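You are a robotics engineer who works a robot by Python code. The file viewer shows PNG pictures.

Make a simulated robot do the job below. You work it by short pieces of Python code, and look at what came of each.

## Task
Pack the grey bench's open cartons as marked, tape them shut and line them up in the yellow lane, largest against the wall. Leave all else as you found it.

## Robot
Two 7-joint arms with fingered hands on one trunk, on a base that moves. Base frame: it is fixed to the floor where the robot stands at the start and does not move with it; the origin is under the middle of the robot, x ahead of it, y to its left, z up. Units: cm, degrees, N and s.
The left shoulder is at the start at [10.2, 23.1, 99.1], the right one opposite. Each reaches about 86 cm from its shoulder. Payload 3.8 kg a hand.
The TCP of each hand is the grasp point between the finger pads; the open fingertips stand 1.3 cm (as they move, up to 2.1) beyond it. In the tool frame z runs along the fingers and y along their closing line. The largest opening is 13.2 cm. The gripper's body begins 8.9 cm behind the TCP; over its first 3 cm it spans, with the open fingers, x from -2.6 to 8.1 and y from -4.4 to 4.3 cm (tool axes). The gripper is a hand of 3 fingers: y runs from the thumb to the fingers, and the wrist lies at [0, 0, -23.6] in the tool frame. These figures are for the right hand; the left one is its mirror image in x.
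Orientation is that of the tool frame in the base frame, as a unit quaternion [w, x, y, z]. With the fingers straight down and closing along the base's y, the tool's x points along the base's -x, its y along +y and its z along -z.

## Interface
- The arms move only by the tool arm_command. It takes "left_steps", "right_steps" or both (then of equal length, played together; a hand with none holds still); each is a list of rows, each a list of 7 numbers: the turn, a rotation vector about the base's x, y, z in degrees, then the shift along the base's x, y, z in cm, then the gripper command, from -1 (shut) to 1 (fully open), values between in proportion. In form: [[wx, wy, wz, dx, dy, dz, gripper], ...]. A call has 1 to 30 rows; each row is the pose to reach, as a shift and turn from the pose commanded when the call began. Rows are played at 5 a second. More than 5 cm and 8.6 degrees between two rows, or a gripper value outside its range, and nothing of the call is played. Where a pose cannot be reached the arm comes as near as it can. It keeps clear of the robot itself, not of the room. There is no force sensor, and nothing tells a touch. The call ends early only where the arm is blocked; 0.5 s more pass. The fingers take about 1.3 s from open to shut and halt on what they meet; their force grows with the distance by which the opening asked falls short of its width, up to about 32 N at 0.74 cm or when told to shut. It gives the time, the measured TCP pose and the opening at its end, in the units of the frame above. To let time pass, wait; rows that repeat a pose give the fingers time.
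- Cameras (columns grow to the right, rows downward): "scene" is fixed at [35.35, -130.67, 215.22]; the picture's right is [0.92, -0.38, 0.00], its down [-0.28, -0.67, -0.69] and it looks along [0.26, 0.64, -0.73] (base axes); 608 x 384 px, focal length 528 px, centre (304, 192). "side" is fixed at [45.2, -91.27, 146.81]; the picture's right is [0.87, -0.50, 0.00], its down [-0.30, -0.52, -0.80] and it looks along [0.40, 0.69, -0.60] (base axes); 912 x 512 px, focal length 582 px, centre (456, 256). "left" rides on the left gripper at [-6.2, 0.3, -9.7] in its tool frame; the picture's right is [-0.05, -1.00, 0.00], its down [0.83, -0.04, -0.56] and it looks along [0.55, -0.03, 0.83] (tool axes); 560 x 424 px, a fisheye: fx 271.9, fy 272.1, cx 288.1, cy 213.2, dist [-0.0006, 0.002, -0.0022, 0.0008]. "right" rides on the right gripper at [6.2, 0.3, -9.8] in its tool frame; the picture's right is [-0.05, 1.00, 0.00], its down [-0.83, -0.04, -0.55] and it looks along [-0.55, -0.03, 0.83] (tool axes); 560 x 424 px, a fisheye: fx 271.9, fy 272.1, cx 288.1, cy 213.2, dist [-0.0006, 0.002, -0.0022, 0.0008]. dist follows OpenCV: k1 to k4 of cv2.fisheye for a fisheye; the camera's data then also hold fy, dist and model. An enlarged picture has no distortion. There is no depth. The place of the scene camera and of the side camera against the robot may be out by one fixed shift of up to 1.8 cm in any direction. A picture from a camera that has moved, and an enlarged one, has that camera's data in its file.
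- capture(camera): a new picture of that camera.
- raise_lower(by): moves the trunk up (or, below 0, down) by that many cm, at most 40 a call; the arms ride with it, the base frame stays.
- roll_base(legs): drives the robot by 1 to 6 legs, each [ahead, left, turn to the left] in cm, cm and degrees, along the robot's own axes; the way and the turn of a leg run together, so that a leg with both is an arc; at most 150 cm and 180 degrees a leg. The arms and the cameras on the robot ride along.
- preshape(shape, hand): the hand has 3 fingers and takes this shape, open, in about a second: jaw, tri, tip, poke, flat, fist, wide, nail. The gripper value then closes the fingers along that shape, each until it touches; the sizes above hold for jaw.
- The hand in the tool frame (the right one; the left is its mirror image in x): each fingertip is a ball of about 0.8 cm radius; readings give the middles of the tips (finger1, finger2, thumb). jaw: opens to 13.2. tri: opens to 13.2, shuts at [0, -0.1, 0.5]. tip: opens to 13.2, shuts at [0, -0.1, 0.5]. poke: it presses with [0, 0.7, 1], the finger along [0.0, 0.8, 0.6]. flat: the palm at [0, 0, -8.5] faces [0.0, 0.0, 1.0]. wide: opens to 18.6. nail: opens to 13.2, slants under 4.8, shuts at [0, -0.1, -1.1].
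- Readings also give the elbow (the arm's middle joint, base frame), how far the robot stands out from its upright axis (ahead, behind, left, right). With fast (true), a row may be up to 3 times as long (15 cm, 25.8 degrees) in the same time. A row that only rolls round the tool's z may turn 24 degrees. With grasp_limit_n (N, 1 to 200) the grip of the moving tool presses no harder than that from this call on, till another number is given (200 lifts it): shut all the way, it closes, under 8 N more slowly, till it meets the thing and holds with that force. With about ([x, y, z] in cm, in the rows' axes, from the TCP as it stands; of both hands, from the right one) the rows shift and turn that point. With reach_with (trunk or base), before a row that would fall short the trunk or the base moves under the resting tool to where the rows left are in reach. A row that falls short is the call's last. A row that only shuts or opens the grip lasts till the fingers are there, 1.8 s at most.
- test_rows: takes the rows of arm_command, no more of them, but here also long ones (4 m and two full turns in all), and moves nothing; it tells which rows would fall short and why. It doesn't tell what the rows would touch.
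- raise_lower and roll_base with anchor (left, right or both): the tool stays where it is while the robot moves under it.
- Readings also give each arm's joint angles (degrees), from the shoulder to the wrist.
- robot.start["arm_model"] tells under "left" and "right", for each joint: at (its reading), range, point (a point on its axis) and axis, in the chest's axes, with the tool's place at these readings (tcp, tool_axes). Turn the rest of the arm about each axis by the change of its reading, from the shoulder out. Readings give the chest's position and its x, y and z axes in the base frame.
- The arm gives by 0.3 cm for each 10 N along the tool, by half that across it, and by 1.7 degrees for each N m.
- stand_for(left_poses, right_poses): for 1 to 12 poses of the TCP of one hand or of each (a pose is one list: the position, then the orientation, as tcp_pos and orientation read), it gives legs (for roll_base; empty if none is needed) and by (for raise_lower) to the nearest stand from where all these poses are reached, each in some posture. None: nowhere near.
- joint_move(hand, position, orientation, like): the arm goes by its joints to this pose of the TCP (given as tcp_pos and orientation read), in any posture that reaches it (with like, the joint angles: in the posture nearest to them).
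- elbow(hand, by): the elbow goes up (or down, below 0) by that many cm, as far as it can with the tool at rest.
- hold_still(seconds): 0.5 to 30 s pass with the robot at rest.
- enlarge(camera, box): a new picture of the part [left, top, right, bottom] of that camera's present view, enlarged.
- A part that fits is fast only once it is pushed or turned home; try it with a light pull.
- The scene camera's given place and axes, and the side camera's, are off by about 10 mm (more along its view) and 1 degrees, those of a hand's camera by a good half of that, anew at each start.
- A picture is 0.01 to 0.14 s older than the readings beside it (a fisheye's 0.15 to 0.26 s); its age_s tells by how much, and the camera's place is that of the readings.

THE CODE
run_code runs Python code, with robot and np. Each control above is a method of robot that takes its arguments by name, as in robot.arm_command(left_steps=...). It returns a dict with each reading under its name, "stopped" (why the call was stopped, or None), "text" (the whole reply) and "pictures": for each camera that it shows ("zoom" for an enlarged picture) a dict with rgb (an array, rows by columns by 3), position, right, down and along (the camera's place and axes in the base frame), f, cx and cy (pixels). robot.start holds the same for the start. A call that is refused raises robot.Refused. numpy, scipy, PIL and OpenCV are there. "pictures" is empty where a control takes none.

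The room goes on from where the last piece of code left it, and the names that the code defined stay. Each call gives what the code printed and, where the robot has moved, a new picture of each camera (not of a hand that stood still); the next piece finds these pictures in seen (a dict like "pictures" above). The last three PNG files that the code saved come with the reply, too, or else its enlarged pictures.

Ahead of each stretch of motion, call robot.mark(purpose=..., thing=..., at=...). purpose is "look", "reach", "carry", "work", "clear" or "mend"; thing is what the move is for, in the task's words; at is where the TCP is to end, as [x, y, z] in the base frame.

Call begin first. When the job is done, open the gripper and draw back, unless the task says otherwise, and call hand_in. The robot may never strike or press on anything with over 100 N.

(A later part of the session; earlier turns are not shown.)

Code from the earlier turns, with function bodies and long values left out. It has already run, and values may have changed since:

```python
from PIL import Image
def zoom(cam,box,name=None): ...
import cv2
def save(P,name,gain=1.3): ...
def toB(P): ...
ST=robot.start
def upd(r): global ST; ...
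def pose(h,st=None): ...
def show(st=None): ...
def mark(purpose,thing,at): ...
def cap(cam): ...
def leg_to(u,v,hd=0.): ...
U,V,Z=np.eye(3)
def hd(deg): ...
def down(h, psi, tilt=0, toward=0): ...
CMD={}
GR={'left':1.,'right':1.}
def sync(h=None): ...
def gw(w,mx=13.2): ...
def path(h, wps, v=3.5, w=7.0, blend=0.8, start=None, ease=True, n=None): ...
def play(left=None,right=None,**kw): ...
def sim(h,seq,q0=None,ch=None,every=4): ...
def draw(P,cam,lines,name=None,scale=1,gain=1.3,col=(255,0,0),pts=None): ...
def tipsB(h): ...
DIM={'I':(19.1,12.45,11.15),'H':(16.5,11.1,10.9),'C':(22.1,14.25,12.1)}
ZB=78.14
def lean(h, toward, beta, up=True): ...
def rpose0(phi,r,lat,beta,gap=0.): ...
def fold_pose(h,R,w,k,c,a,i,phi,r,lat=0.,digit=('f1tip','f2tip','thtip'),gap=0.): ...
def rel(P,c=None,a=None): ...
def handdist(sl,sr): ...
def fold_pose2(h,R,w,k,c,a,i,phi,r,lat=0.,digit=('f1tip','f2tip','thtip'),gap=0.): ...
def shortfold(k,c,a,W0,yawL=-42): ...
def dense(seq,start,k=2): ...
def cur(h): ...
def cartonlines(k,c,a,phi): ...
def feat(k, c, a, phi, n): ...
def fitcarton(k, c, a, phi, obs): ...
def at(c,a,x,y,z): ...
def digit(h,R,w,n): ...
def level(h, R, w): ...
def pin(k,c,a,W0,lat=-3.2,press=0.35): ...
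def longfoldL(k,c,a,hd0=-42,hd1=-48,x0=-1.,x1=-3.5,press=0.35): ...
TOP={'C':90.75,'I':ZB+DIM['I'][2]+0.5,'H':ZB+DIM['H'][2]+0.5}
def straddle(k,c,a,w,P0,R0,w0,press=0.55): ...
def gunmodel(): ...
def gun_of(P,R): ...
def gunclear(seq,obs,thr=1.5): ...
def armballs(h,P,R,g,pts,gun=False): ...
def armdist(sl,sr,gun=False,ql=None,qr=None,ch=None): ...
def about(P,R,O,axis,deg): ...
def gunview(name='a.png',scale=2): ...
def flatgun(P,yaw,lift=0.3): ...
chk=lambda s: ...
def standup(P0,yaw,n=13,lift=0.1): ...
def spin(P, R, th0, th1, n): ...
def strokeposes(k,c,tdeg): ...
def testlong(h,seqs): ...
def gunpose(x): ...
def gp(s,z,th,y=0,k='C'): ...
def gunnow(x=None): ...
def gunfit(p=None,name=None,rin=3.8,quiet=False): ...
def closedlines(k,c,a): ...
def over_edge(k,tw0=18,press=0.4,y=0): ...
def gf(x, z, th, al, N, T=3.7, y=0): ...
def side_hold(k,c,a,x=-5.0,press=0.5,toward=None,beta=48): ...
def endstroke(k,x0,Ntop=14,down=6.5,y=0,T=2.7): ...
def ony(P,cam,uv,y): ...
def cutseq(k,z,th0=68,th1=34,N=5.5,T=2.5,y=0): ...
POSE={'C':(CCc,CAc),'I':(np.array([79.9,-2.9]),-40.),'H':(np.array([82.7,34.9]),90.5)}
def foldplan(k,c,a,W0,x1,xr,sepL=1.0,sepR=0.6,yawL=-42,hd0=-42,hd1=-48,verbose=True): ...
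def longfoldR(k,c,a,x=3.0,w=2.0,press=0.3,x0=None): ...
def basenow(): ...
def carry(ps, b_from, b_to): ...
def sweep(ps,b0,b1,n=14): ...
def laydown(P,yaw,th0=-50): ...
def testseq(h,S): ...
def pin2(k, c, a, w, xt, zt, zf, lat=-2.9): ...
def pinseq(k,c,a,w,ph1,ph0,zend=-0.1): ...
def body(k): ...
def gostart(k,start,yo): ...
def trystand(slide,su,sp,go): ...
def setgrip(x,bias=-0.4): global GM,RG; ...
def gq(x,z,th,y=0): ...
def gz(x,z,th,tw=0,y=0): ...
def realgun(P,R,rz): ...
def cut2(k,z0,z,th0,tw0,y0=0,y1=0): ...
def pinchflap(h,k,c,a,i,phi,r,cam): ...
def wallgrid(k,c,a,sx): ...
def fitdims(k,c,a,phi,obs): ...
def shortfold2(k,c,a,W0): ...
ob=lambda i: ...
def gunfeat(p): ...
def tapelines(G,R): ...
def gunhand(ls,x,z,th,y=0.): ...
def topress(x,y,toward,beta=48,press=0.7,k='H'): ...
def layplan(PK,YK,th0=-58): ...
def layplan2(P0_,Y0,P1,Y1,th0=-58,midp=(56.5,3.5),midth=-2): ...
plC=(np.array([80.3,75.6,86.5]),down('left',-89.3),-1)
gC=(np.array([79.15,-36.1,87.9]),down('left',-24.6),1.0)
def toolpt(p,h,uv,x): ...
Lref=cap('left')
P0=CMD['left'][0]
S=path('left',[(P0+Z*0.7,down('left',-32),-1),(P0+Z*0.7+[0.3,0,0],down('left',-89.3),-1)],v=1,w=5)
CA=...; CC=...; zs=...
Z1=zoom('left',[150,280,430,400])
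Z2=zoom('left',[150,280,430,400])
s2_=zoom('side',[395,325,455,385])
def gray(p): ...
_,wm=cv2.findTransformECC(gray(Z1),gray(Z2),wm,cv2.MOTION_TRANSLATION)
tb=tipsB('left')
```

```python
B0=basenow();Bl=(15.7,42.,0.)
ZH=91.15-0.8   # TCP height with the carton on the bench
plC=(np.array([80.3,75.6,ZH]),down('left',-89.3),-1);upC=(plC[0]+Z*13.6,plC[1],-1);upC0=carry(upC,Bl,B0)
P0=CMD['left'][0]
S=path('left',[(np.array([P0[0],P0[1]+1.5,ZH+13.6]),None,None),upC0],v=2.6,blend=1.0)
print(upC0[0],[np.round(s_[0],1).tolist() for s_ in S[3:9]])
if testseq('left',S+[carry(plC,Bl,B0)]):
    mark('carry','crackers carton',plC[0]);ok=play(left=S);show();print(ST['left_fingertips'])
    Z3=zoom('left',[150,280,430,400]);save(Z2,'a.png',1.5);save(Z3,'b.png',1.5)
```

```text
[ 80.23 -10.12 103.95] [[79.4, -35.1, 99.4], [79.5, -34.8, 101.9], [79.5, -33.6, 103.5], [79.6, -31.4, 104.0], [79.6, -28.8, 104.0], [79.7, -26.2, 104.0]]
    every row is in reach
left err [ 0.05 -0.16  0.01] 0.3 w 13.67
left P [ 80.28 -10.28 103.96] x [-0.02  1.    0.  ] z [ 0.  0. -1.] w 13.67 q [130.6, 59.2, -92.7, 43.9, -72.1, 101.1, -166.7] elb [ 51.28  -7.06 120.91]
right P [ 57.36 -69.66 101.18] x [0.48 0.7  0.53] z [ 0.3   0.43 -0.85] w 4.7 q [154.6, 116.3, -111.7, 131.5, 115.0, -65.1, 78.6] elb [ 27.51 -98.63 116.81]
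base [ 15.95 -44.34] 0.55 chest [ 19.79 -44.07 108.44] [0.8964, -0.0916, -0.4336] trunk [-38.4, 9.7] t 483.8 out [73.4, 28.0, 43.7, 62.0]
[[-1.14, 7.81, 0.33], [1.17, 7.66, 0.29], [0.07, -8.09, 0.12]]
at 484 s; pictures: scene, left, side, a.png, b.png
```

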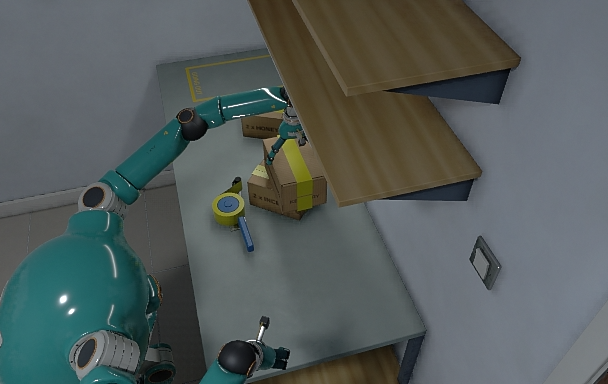

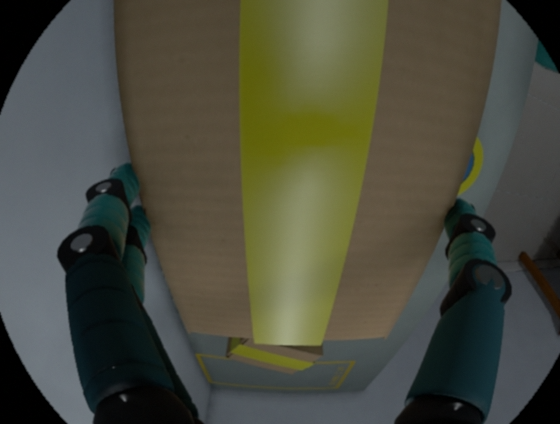

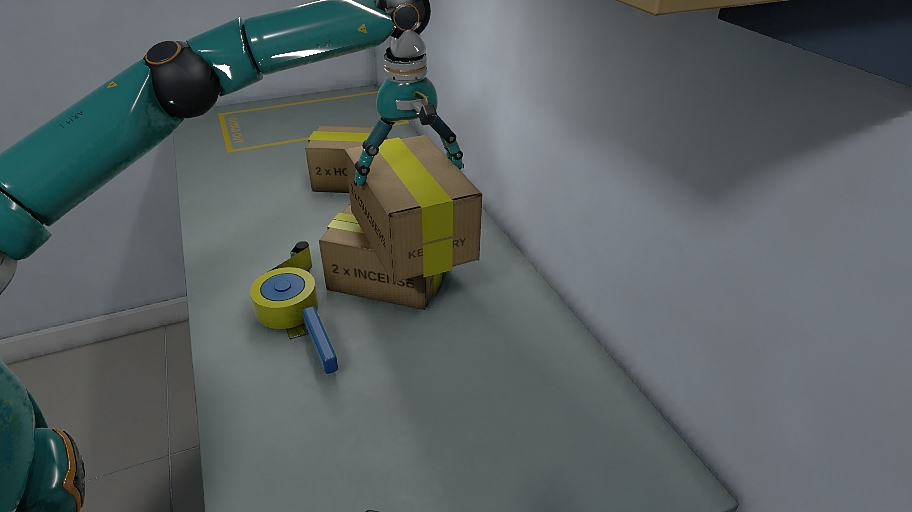

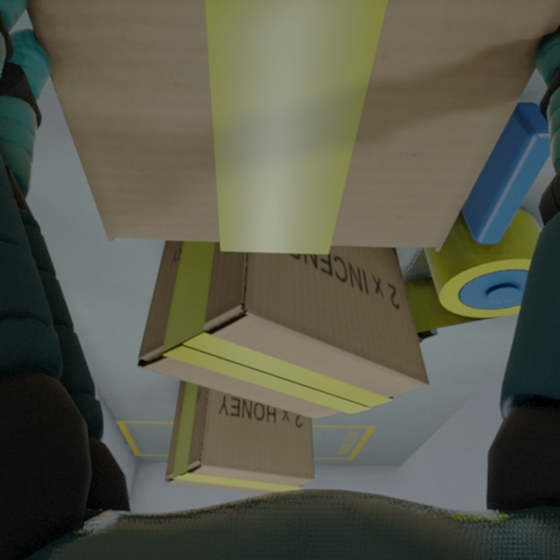

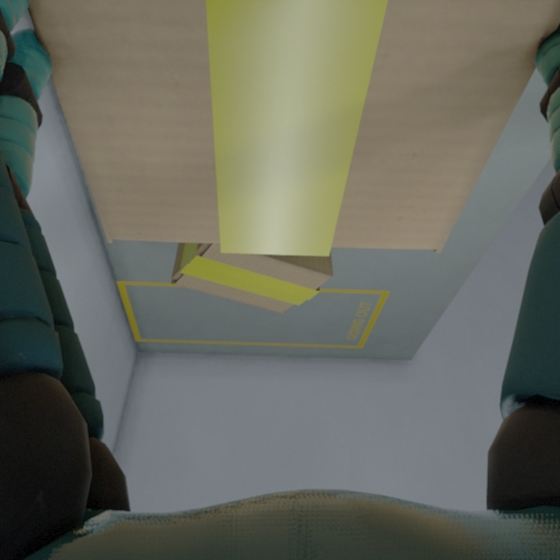

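```python
mark('carry','crackers carton',plC[0])
upd(robot.roll_base(legs=[leg_to(*Bl)]));sync();GR['left']=-1;show();print(ST['left_fingertips'])
LANE=[[(104,62.4,ZB),(54.3,61.8,ZB),(54.1,88.7,ZB),(104,89.2,ZB),(104,62.4,ZB)]]
Lp=cap('left');draw(Lp,'left',LANE,'a.png',2)
zs=zoom('side',[200,10,430,200]);CC=pose('left')[0][:2].copy();dz=pose('left')[0][2]-ZH
draw(zs,'side',LANE+[[np.array(p)+Z*dz for p in l] for l in closedlines('C',CC,CA)],'b.png',1.4)
Rp=cap('right');draw(Rp,'right',LANE,'c.png',2);
```

```text
left P [ 80.72  77.37 103.71] x [-0.01  1.    0.  ] z [-0.  0. -1.] w 13.67 q [130.6, 59.2, -92.7, 43.7, -72.2, 101.0, -166.9] elb [ 51.66  80.91 121.1 ]
right P [ 57.07  18.23 101.17] x [0.49 0.69 0.53] z [ 0.31  0.43 -0.85] w 4.7 q [154.6, 116.3, -111.7, 131.5, 115.0, -65.1, 78.6] elb [ 26.58 -10.45 116.62]
base [16.02 44.63] -0.15 chest [ 19.75  44.39 108.39] [0.895, -0.1043, -0.4337] trunk [-38.5, 9.7] t 491.8 out [73.4, 28.0, 43.7, 62.0]
[[-1.23, 7.69, 0.24], [1.17, 7.66, 0.29], [0.07, -8.09, 0.12]]
at 492 s; pictures: scene, right, left, side, a.png, b.png, c.png
```

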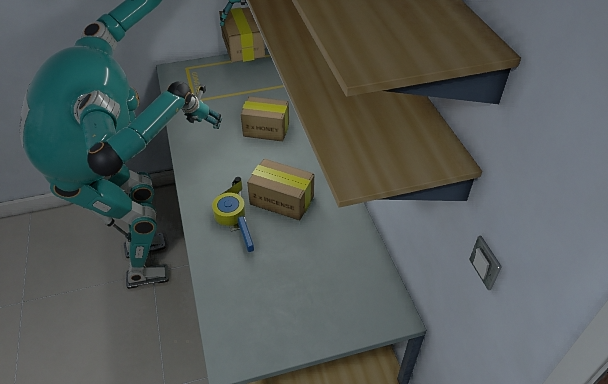

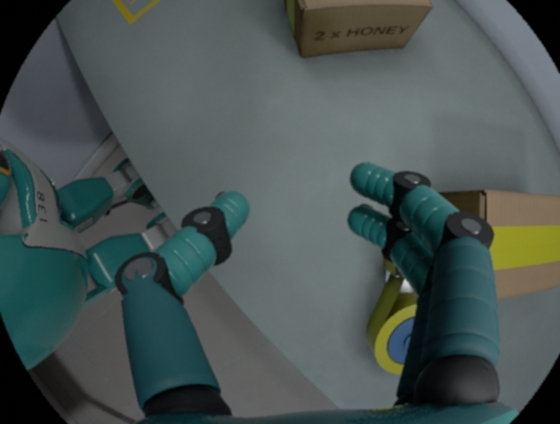

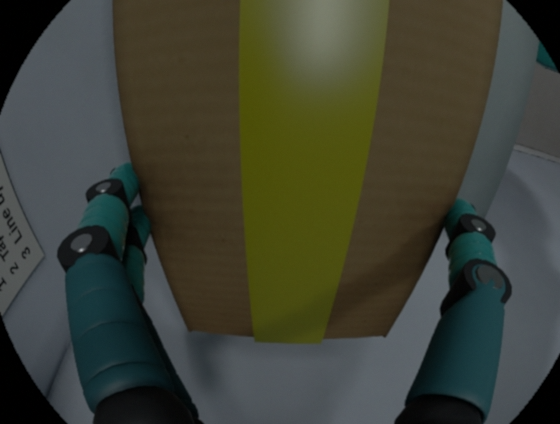

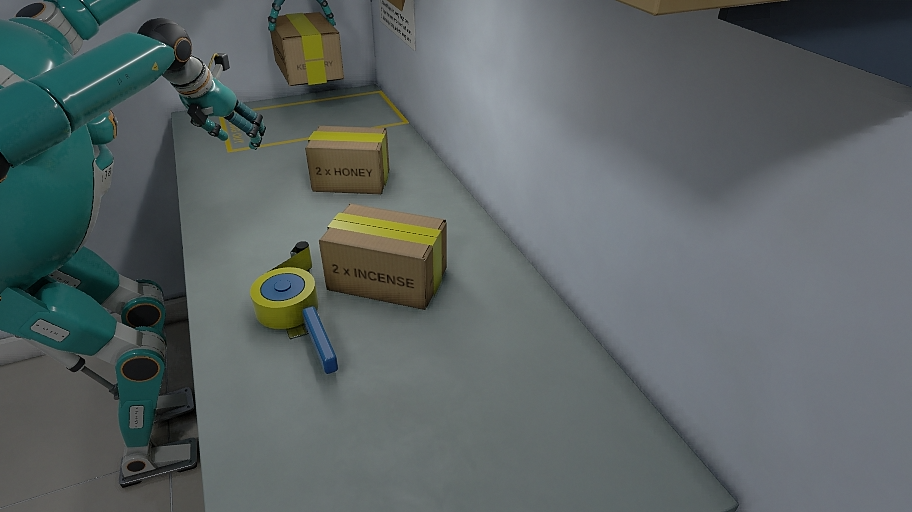

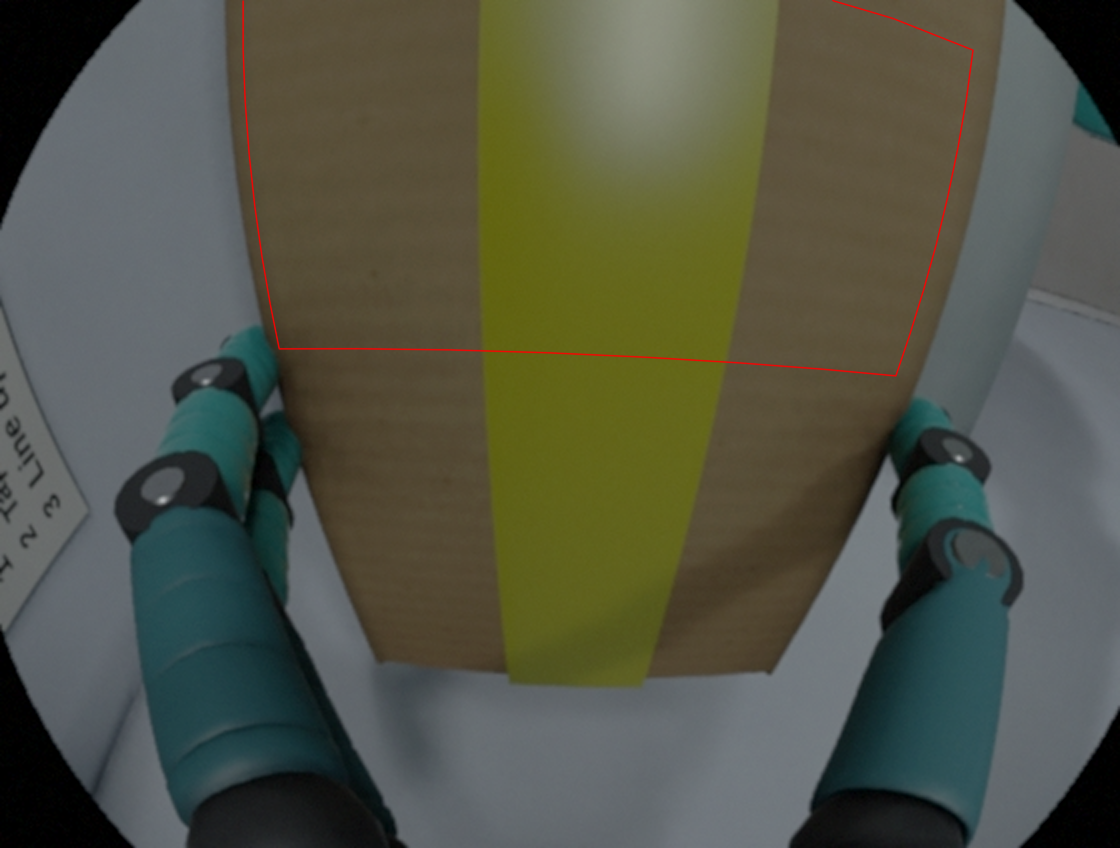

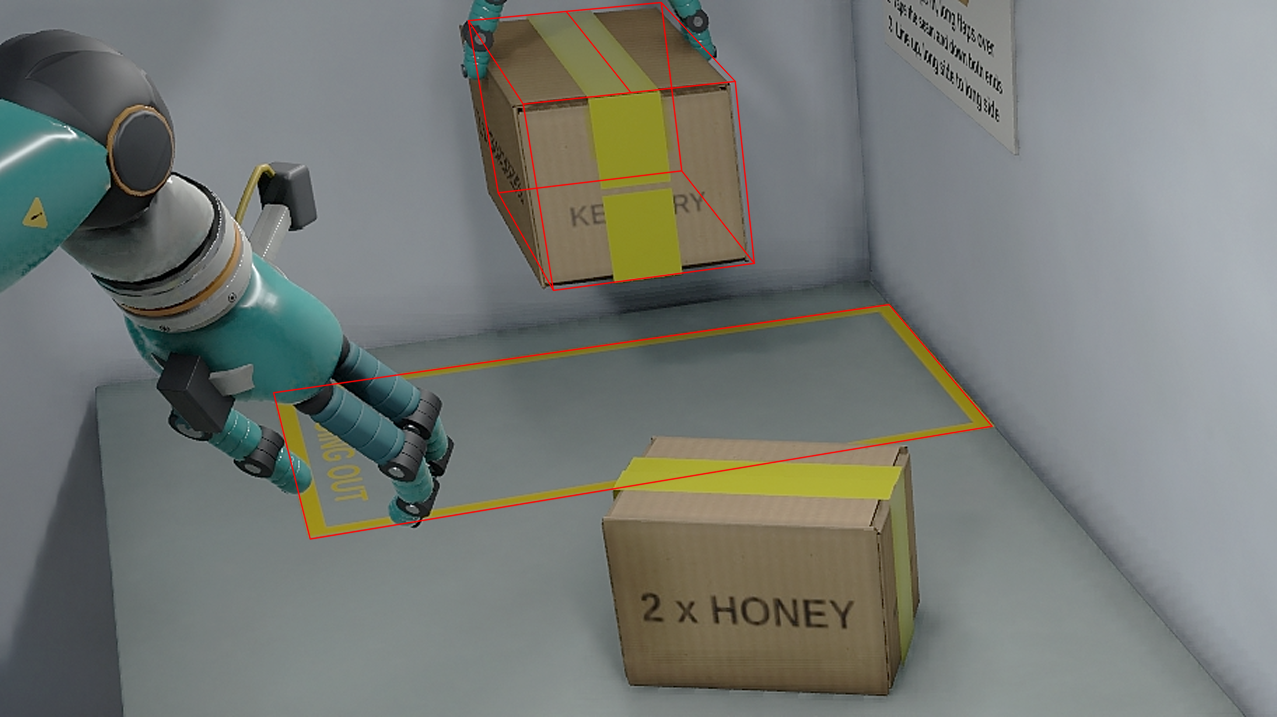

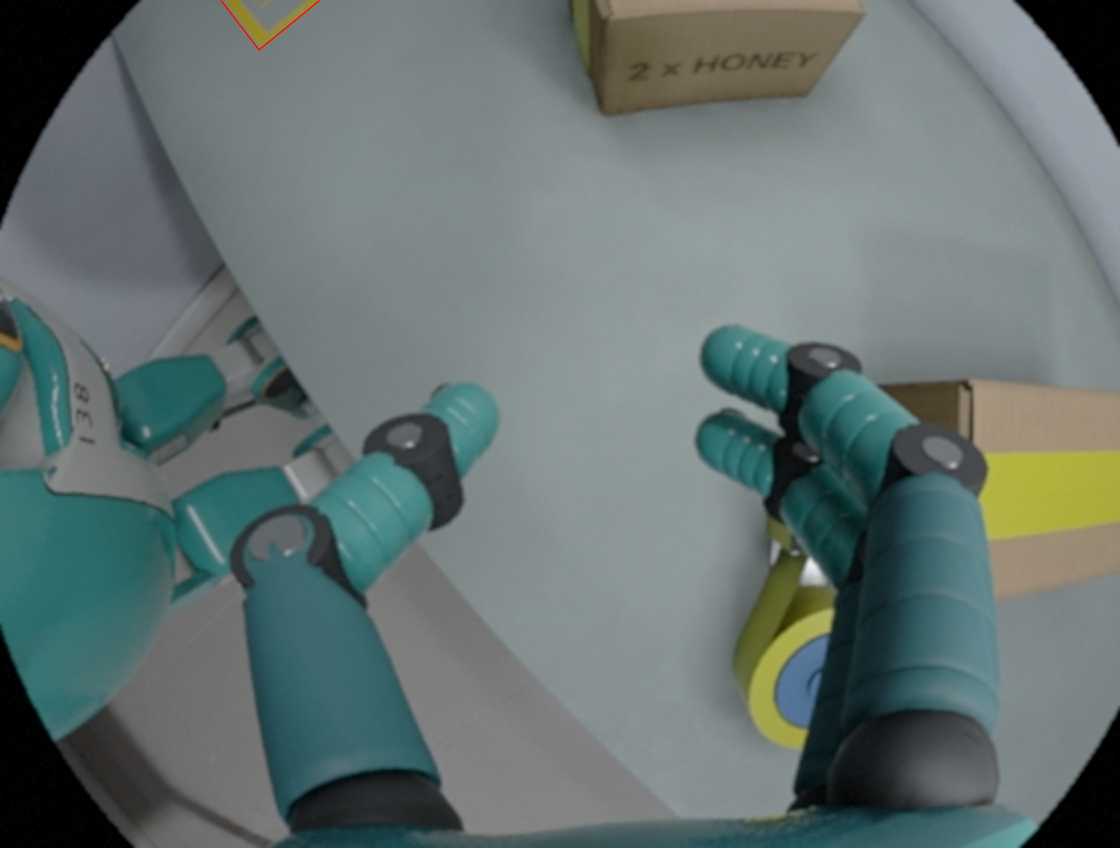

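```python
plC=(np.array([83.2,75.55,ZH-0.2]),down('left',-89.3),-1)
S=path('left',[(plC[0]+Z*3.5,plC[1],None),(plC[0]+Z*1.0,None,None)],v=2.6,blend=0.6)
S=S[:-1]+path('left',[plC],v=0.7,start=S[-2])
sim('left',S,every=3)
if testseq('left',S):
    mark('carry','crackers carton',plC[0]);ok=play(left=S);show();print(ST['left_fingertips'])
    CC=plC[0][:2].copy();zs=zoom('side',[220,30,430,170]);draw(zs,'side',LANE+closedlines('C',CC,CA),'b.png',1.4)
    Lp=cap('left');draw(Lp,'left',closedlines('C',CC,CA),'a.png',2)
```

```text
0 [ 80.9  77.2 103. ] [ 130   59  -93   44  -72  100 -166] err 0.0 0.0 elb [ 52.  81. 120.] reach 59.7
3 [82.5 76.  96.4] [ 124   57  -93   45  -72   93 -165] err 0.0 0.0 elb [ 53.  81. 117.] reach 59.5
6 [83.2 75.6 91.8] [ 120   55  -93   45  -72   89 -164] err 0.0 0.0 elb [ 54.  81. 115.] reach 59.5
9 [83.2 75.6 90.3] [ 118   55  -93   46  -72   87 -164] err 0.0 0.0 elb [ 54.  81. 115.] reach 59.4
10 [83.2 75.6 90.2] [ 118   55  -93   46  -72   87 -164] err 0.0 0.0 elb [ 54.  81. 114.] reach 59.3
    every row is in reach
left err [-0.04 -0.05  0.39] 0.3 w 13.65
left P [83.16 75.5  90.54] x [-0.01  1.    0.  ] z [ 0.  0. -1.] w 13.65 q [117.8, 55.5, -91.8, 46.3, -73.6, 87.6, -163.6] elb [ 53.61  80.62 114.62]
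right P [ 57.05  18.19 101.17] x [0.49 0.69 0.53] z [ 0.31  0.43 -0.85] w 4.7 q [154.6, 116.3, -111.7, 131.5, 115.0, -65.1, 78.6] elb [ 26.58 -10.45 116.62]
base [16.01 44.62] -0.15 chest [ 19.73  44.33 108.39] [0.8952, -0.1041, -0.4334] trunk [-38.5, 9.7] t 494.2 out [75.8, 28.0, 43.5, 62.1]
[[-1.23, 7.69, 0.24], [1.17, 7.66, 0.29], [0.07, -8.09, 0.12]]
at 494 s; pictures: scene, left, side, b.png, a.png
```

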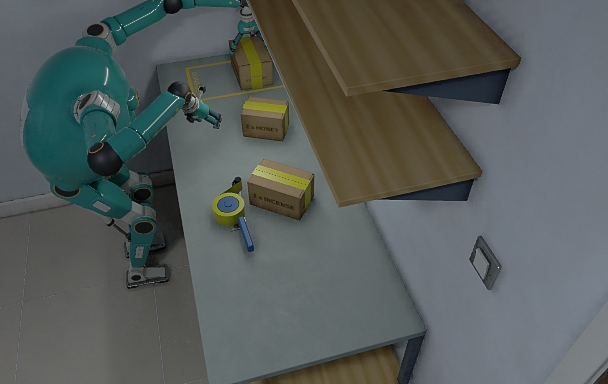

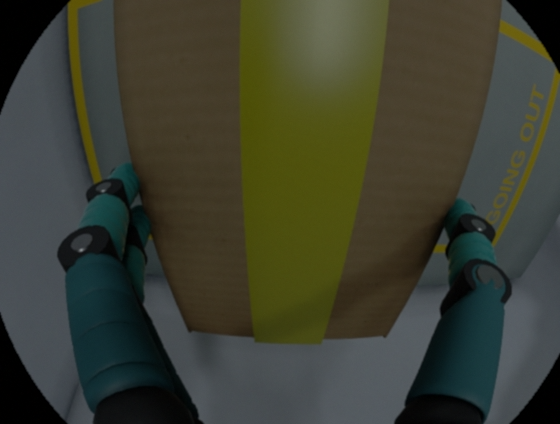

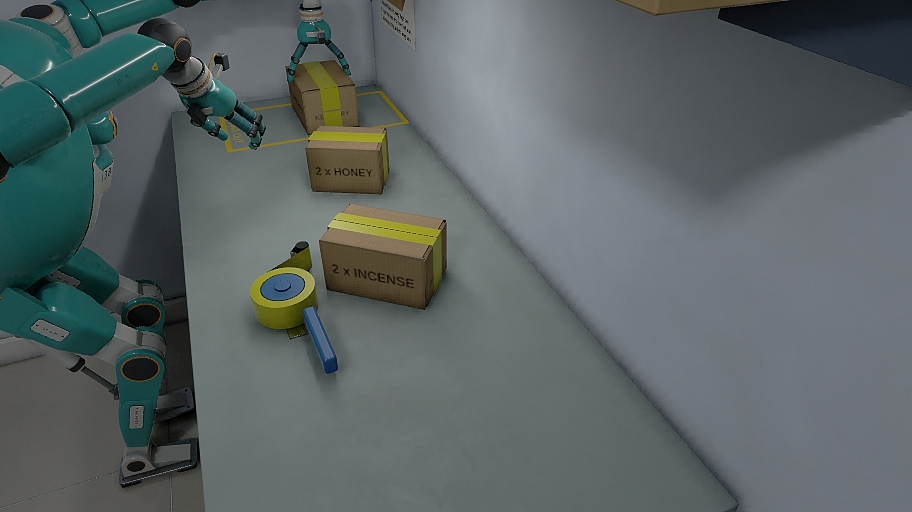

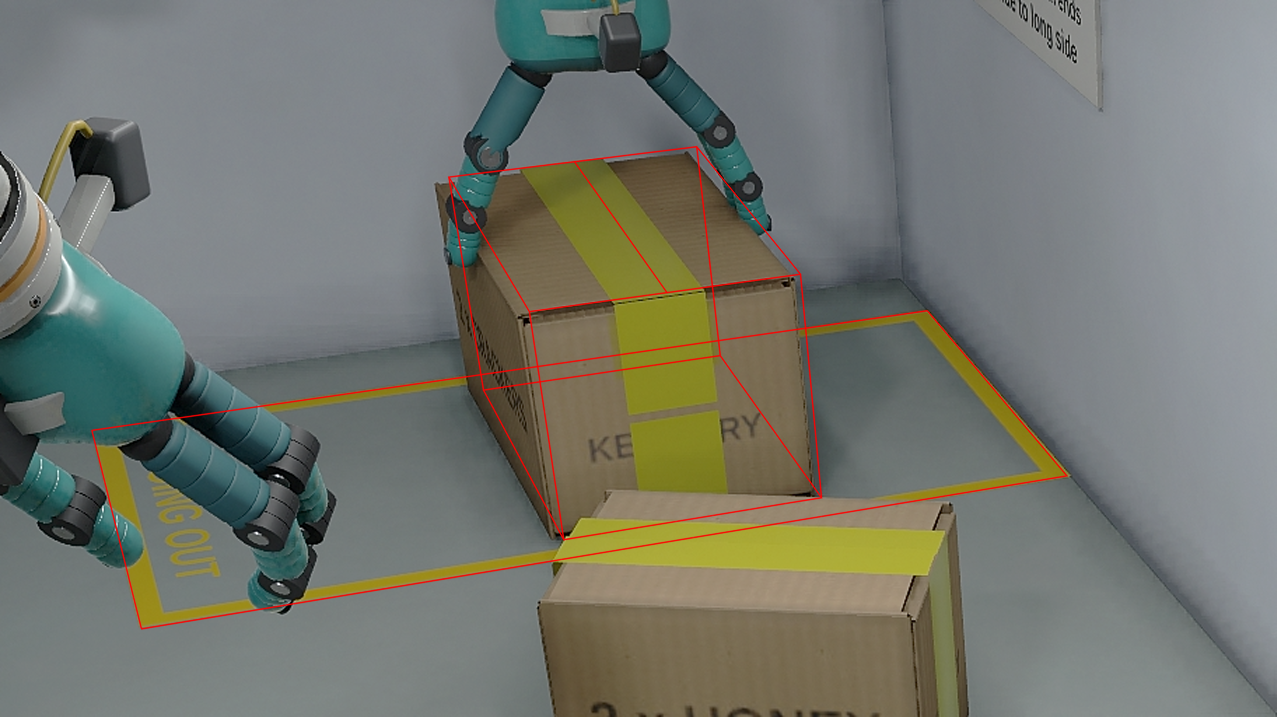

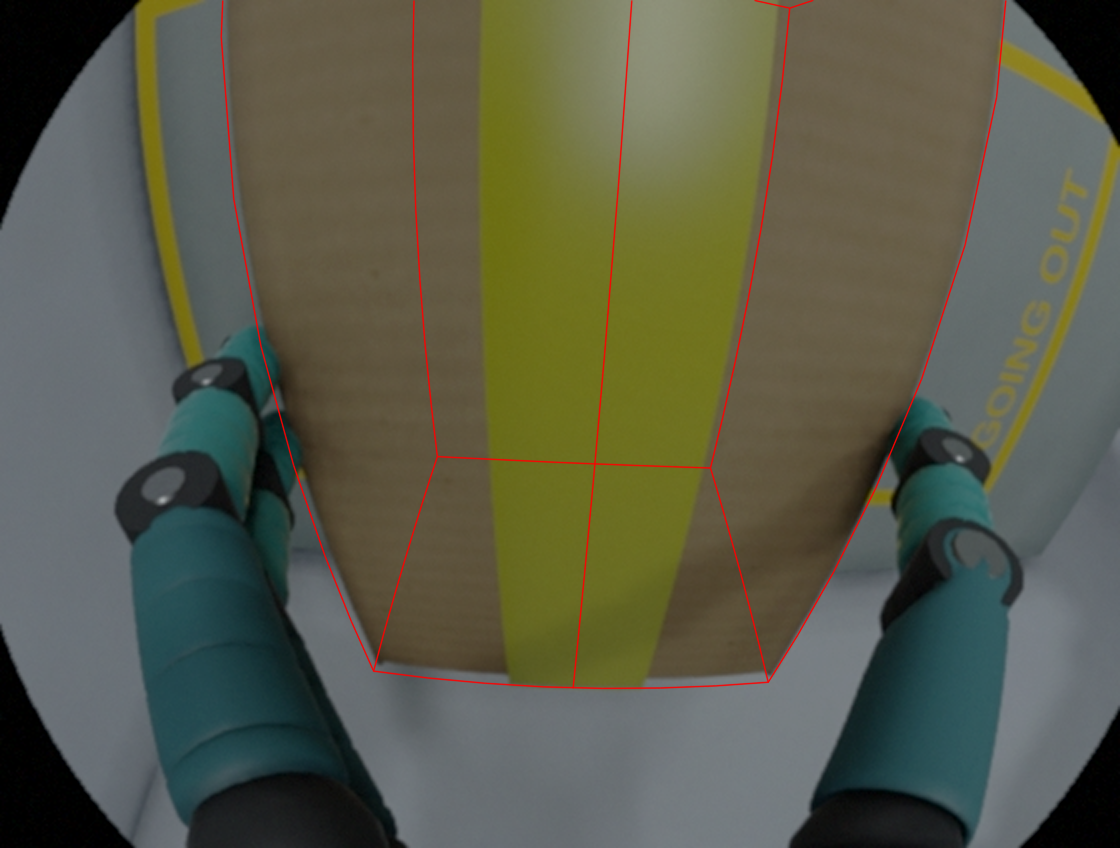

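```python
POSE['C']=(np.array([83.0,75.5]),-89.0)
B0=basenow();Bi=(15.7,-5.,0.)
cI,aI=POSE['I'];gI=(np.array([*cI,87.7]),down('left',aI),1.0);preI=(gI[0]+Z*8.3,gI[1],1.0);preI0=carry(preI,Bi,B0)
P,R,g=cur('left');go_=gw(17.3,18.6)
S=[(P+Z*0.3,R,go_)]*1+[(P+Z*0.3,R,go_)]
S+=path('left',[(P+Z*5.0,None,None),(preI0[0],preI0[1],go_)],v=3.4,w=6.5,start=S[-1],blend=0.7)
print(preI0[0],len(S));sim('left',S,every=4)
if testseq('left',S):
    mark('clear','crackers carton',S[-1][0]);ok=play(left=S[:8])
    Lp=cap('left');draw(Lp,'left',closedlines('C',*POSE['C'])+LANE,'b.png',2)
    mark('reach','incense carton',gI[0]);ok=ok and play(left=S[8:])
    if ok:
        upd(robot.preshape(shape='jaw',hand='left'));GR['left']=1.0
        upd(robot.roll_base(legs=[leg_to(*Bi)]));sync();show()
        CC,CA=np.array(cI),float(aI);e,f=hd(CA),hd(CA+90);L,W,H=DIM['I'];zr=TOP['I']
        Lp=cap('left');draw(Lp,'left',closedlines('I',CC,CA),'a.png',2)
        zs=zoom('side',[280,150,480,330]);draw(zs,'side',closedlines('I',CC,CA),'c.png',1.3)
```

```text
[77.41 45.94 96.  ] 14
0 [83.2 75.6 90.4] [ 118   55  -92   46  -73   88 -164] err 0.0 0.0 elb [ 54.  81. 114.] reach 59.4
4 [82.7 72.8 95.2] [ 123   55  -91   47  -73   92 -156] err 0.0 0.0 elb [ 54.  80. 117.] reach 59.1
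8 [80.1 59.8 95.6] [ 127   48  -92   58  -70   90 -115] err 0.0 0.0 elb [ 55.  75. 118.] reach 57.0
12 [77.6 47.  96. ] [131  33 -93  54 -67  89 -83] err 0.0 0.0 elb [ 55.  67. 119.] reach 57.9
13 [77.4 45.9 96. ] [131  32 -93  53 -67  89 -80] err 0.0 0.0 elb [ 55.  66. 119.] reach 58.1
    every row is in reach
left err [ 0.14 -0.09  0.25] 0.4 w 17.32
left err [ 0.   -0.13  0.22] 0.4 w 17.32
left P [77.13 -1.54 96.33] x [-0.79  0.61  0.01] z [-0.01  0.   -1.  ] w 13.1 q [132.3, 31.5, -94.1, 52.7, -65.9, 89.5, -80.7] elb [ 54.93  18.27 119.3 ]
right P [ 57.17 -29.47 101.22] x [0.48 0.7  0.53] z [ 0.3   0.43 -0.85] w 4.7 q [154.8, 116.3, -111.6, 131.5, 115.1, -65.3, 78.7] elb [ 27.15 -58.46 116.88]
base [15.81 -3.52] 0.15 chest [ 19.55  -3.8  108.31] [0.8956, -0.0938, -0.4349] trunk [-38.4, 9.7] t 503.8 out [69.3, 28.0, 30.4, 62.0]
at 504 s; pictures: scene, right, left, side, b.png, a.png, c.png
```

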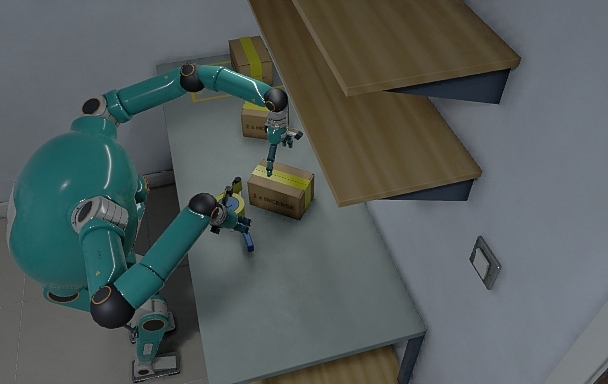

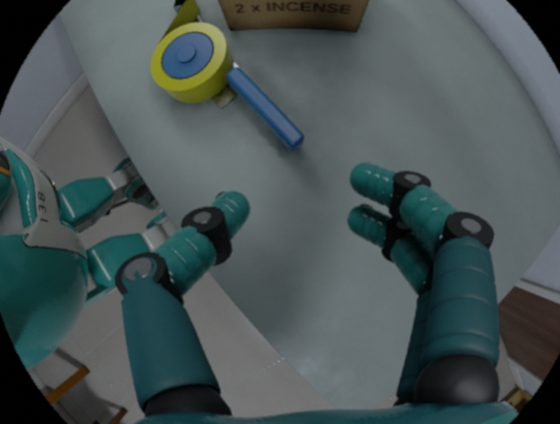

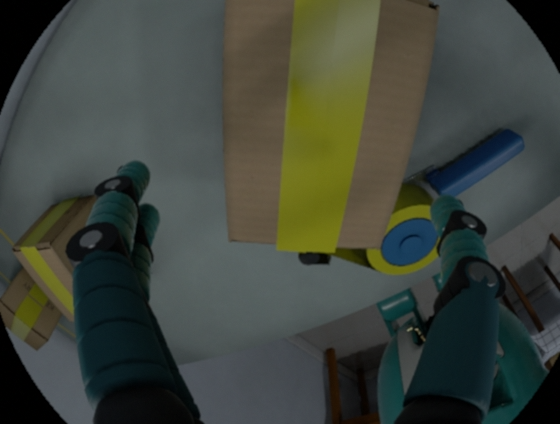

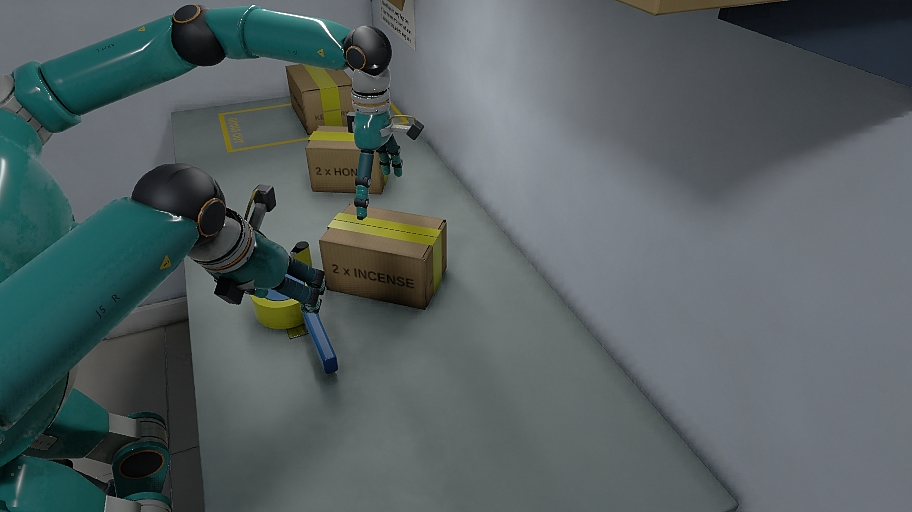

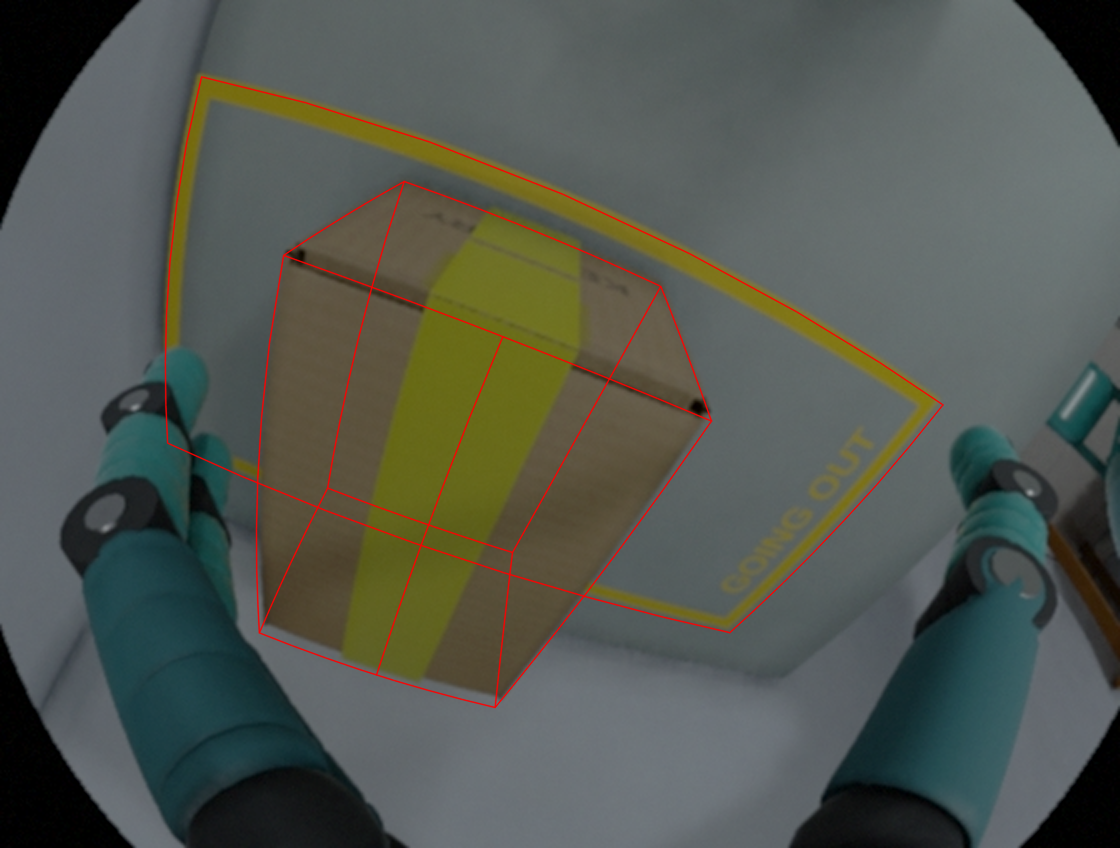

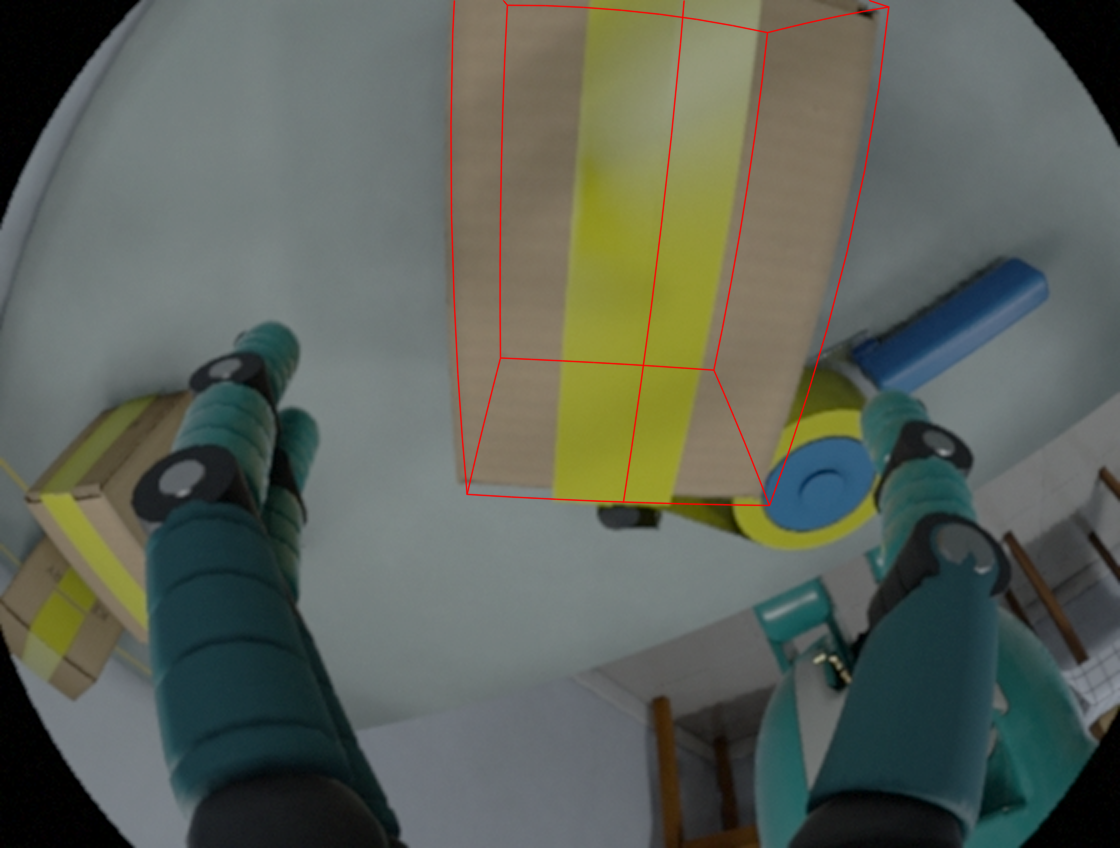

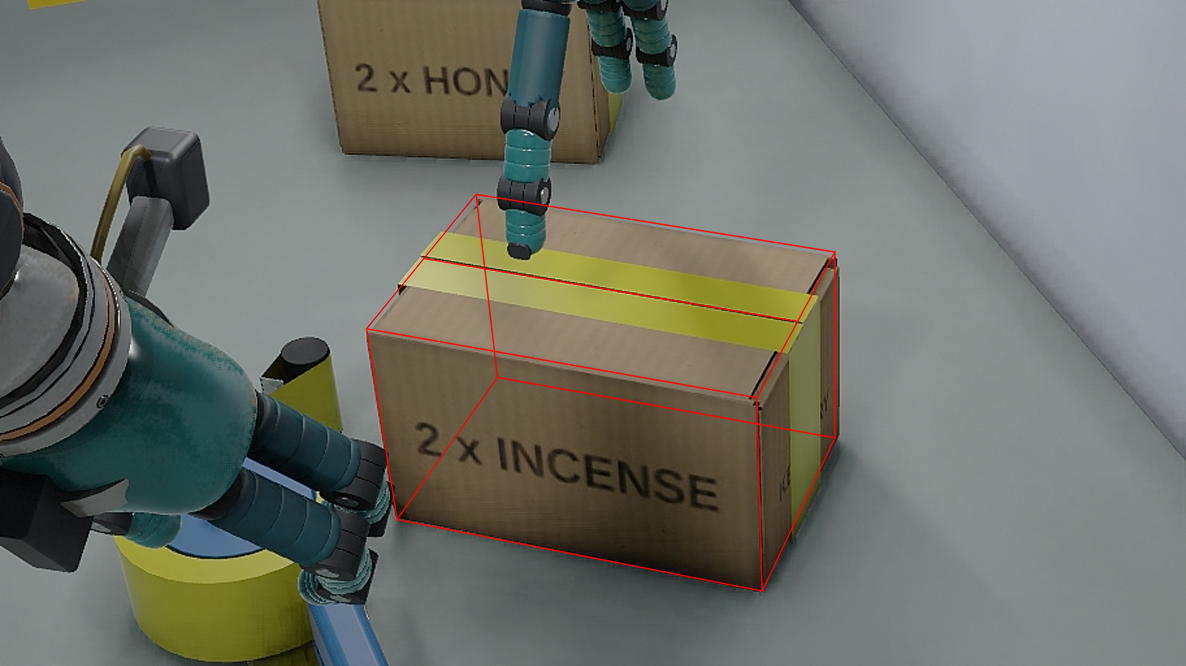

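```python
gI=(at(CC,CA,0.1,0.17,88.0),down('left',CA),1.0)
S=path('left',[(gI[0]+Z*4.5,gI[1],1.0),(gI[0]+Z*2.5,None,None)],v=2.0,blend=0.5)
S=S[:-1]+path('left',[gI],v=1.0,start=S[-2])
mark('reach','incense carton',gI[0]);ok=play(left=S)
if ok and pose('left')[0][2]<88.4:
    ok=play(left=[(gI[0],gI[1],-1)]*2);print(ST['left_width'],ST['left_fingertips'])
    Lref=cap('left');save(Lref,'a.png',1.6)
    S=path('left',[(gI[0]+Z*3,gI[1],-1)],v=1.1)
    mark('carry','incense carton',[66.8,75.4,88.0]);ok=play(left=S);print(ST['left_width'],ST['left_fingertips'])
    save(cap('left'),'b.png',1.6)
    zs=zoom('side',[280,150,480,330]);draw(zs,'side',[[np.array(p)+Z*3 for p in l] for l in closedlines('I',CC,CA)],'c.png',1.3)
```

```text
left err [0.05 0.07 0.13] 0.3 w 13.17
left err [0.09 0.06 0.13] 0.3 w 12.28
12.28 [[-1.13, 6.69, 0.51], [1.19, 6.71, 0.48], [0.04, -7.34, 0.44]]
left err [ 0.07 -0.07 -0.16] 0.4 w 12.2
12.2 [[-1.13, 6.69, 0.51], [1.19, 6.71, 0.48], [0.04, -7.19, 0.4]]
at 508 s; pictures: scene, left, side, a.png, b.png, c.png
```

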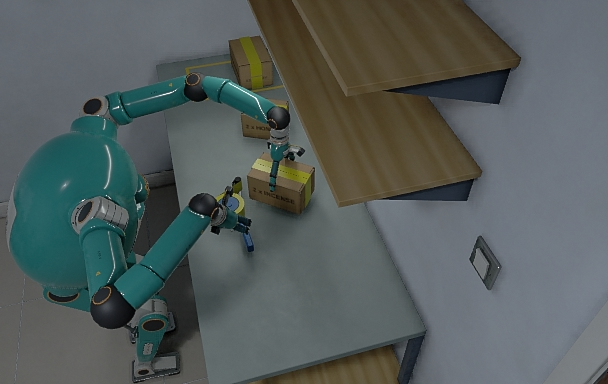

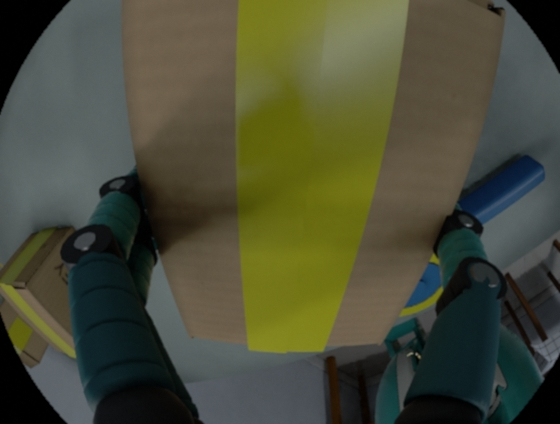

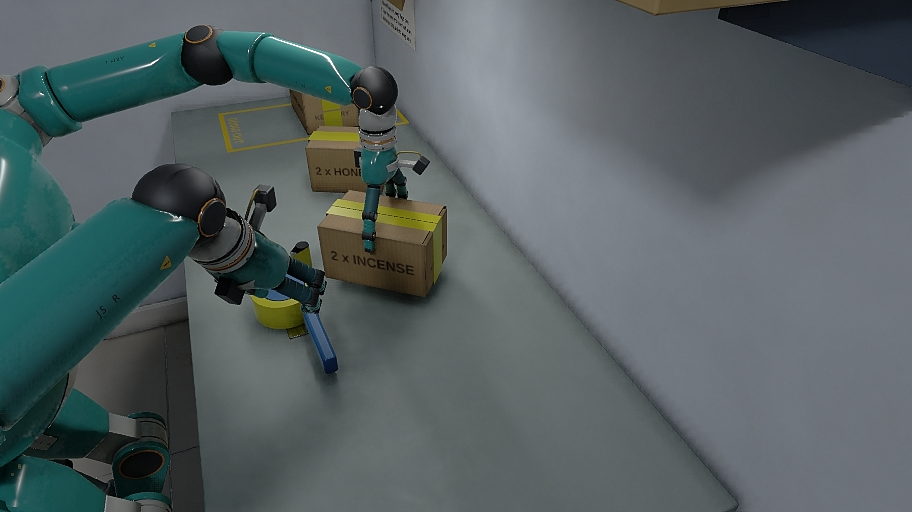

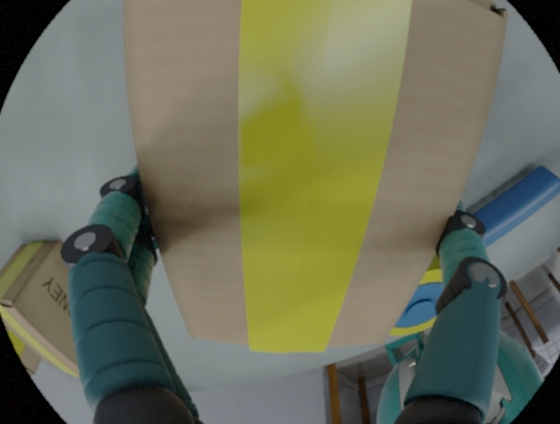

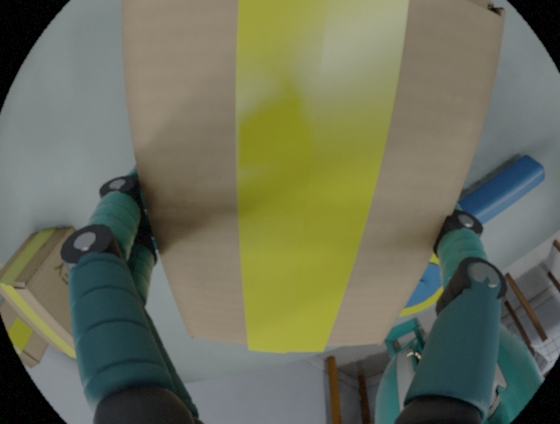

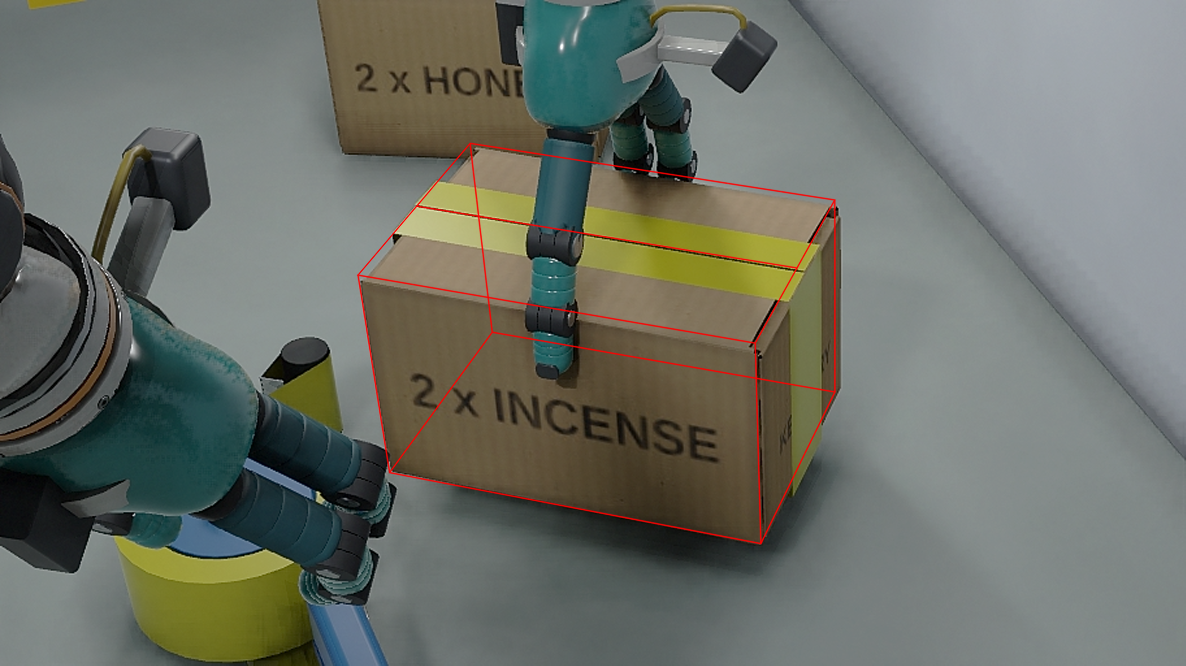

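```python
B0=basenow();Bl=(15.7,27.,0.)
plI=(np.array([66.6,75.4,87.85]),down('left',-89.3),-1);upI=(plI[0]+Z*13.6,plI[1],-1);upI0=carry(upI,Bl,B0)
P0,R0,_=cur('left')
S=path('left',[(np.array([P0[0]-0.5,P0[1]+3,101.4]),down('left',-44),None),upI0],v=3.4,w=6,blend=1.0)
print(upI0[0],len(S));sim('left',S+[carry(plI,Bl,B0)],every=4)
if testseq('left',S+[carry(plI,Bl,B0)]):
    mark('carry','incense carton',plI[0]);ok=play(left=S);show()
    ev=toB(ST['left_elbow'])[1]-B0[1]+Bl[1];print('elbow v at the lane',ev,ST['stands out'])
    if ok and ev<82:
        upd(robot.roll_base(legs=[leg_to(*Bl)]));sync();GR['left']=-1;show()
        Lp=cap('left');draw(Lp,'left',LANE+closedlines('C',*POSE['C']),'a.png',2)
```

```text
[ 66.57  44.99 101.45] 19
0 [77.2 -3.2 92. ] [129  29 -94  53 -68  86 -80] err 0.0 0.0 elb [ 55.  17. 117.] reach 58.2
4 [ 76.1   2.6 101.4] [135  40 -91  59 -66  94 -90] err 0.0 0.0 elb [ 54.  22. 122.] reach 56.9
8 [ 73.2  15.4 101.4] [ 133   62  -91   79  -68   94 -105] err 0.0 0.0 elb [ 50.  34. 122.] reach 51.8
12 [ 70.3  28.2 101.4] [ 131   79  -90   85  -70   96 -129] err 0.0 0.0 elb [ 44.  42. 121.] reach 49.6
16 [ 67.5  41.  101.4] [ 128   92  -91   81  -73   98 -159] err 0.0 0.0 elb [ 39.  47. 120.] reach 50.9
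19 [66.6 45.  87.8] [ 114   95  -97   86  -74   79 -167] err 0.0 0.0 elb [ 37.  48. 117.] reach 49.6
    every row is in reach
left err [ 0.02 -0.05  0.  ] 0.5 w 12.2
left P [ 66.59  44.94 101.45] x [-0.02  1.    0.  ] z [ 0.01  0.   -1.  ] w 12.2 q [126.2, 94.9, -89.7, 78.3, -74.3, 99.1, -168.3] elb [ 37.16  47.42 119.5 ]
right P [ 57.09 -29.56 101.13] x [0.48 0.7  0.53] z [ 0.3   0.43 -0.85] w 4.7 q [154.6, 116.2, -111.8, 131.5, 115.0, -65.1, 78.6] elb [ 26.86 -58.48 117.11]
base [15.8  -3.55] 0.15 chest [ 19.53  -3.81 108.49] [0.8965, -0.0938, -0.4329] trunk [-38.4, 9.7] t 512.4 out [59.2, 28.0, 58.1, 62.0]
elbow v at the lane 77.9655986575583 [59.2, 28.0, 58.1, 62.0]
left P [ 66.2   74.69 101.4 ] x [-0.02  1.   -0.  ] z [ 0. -0. -1.] w 12.2 q [126.1, 94.8, -89.6, 78.3, -74.3, 99.0, -168.7] elb [ 37.    76.73 119.44]
right P [ 56.96   0.29 101.25] x [0.48 0.7  0.53] z [ 0.3   0.43 -0.85] w 4.7 q [154.6, 116.2, -111.8, 131.5, 114.9, -65.1, 78.6] elb [ 26.78 -28.78 116.91]
base [15.4  25.72] 0.25 chest [ 19.18  25.95 108.53] [0.8967, -0.0927, -0.4329] trunk [-38.5, 9.6] t 515.4 out [59.2, 28.0, 58.1, 62.0]
at 515 s; pictures: scene, right, left, side, a.png
```

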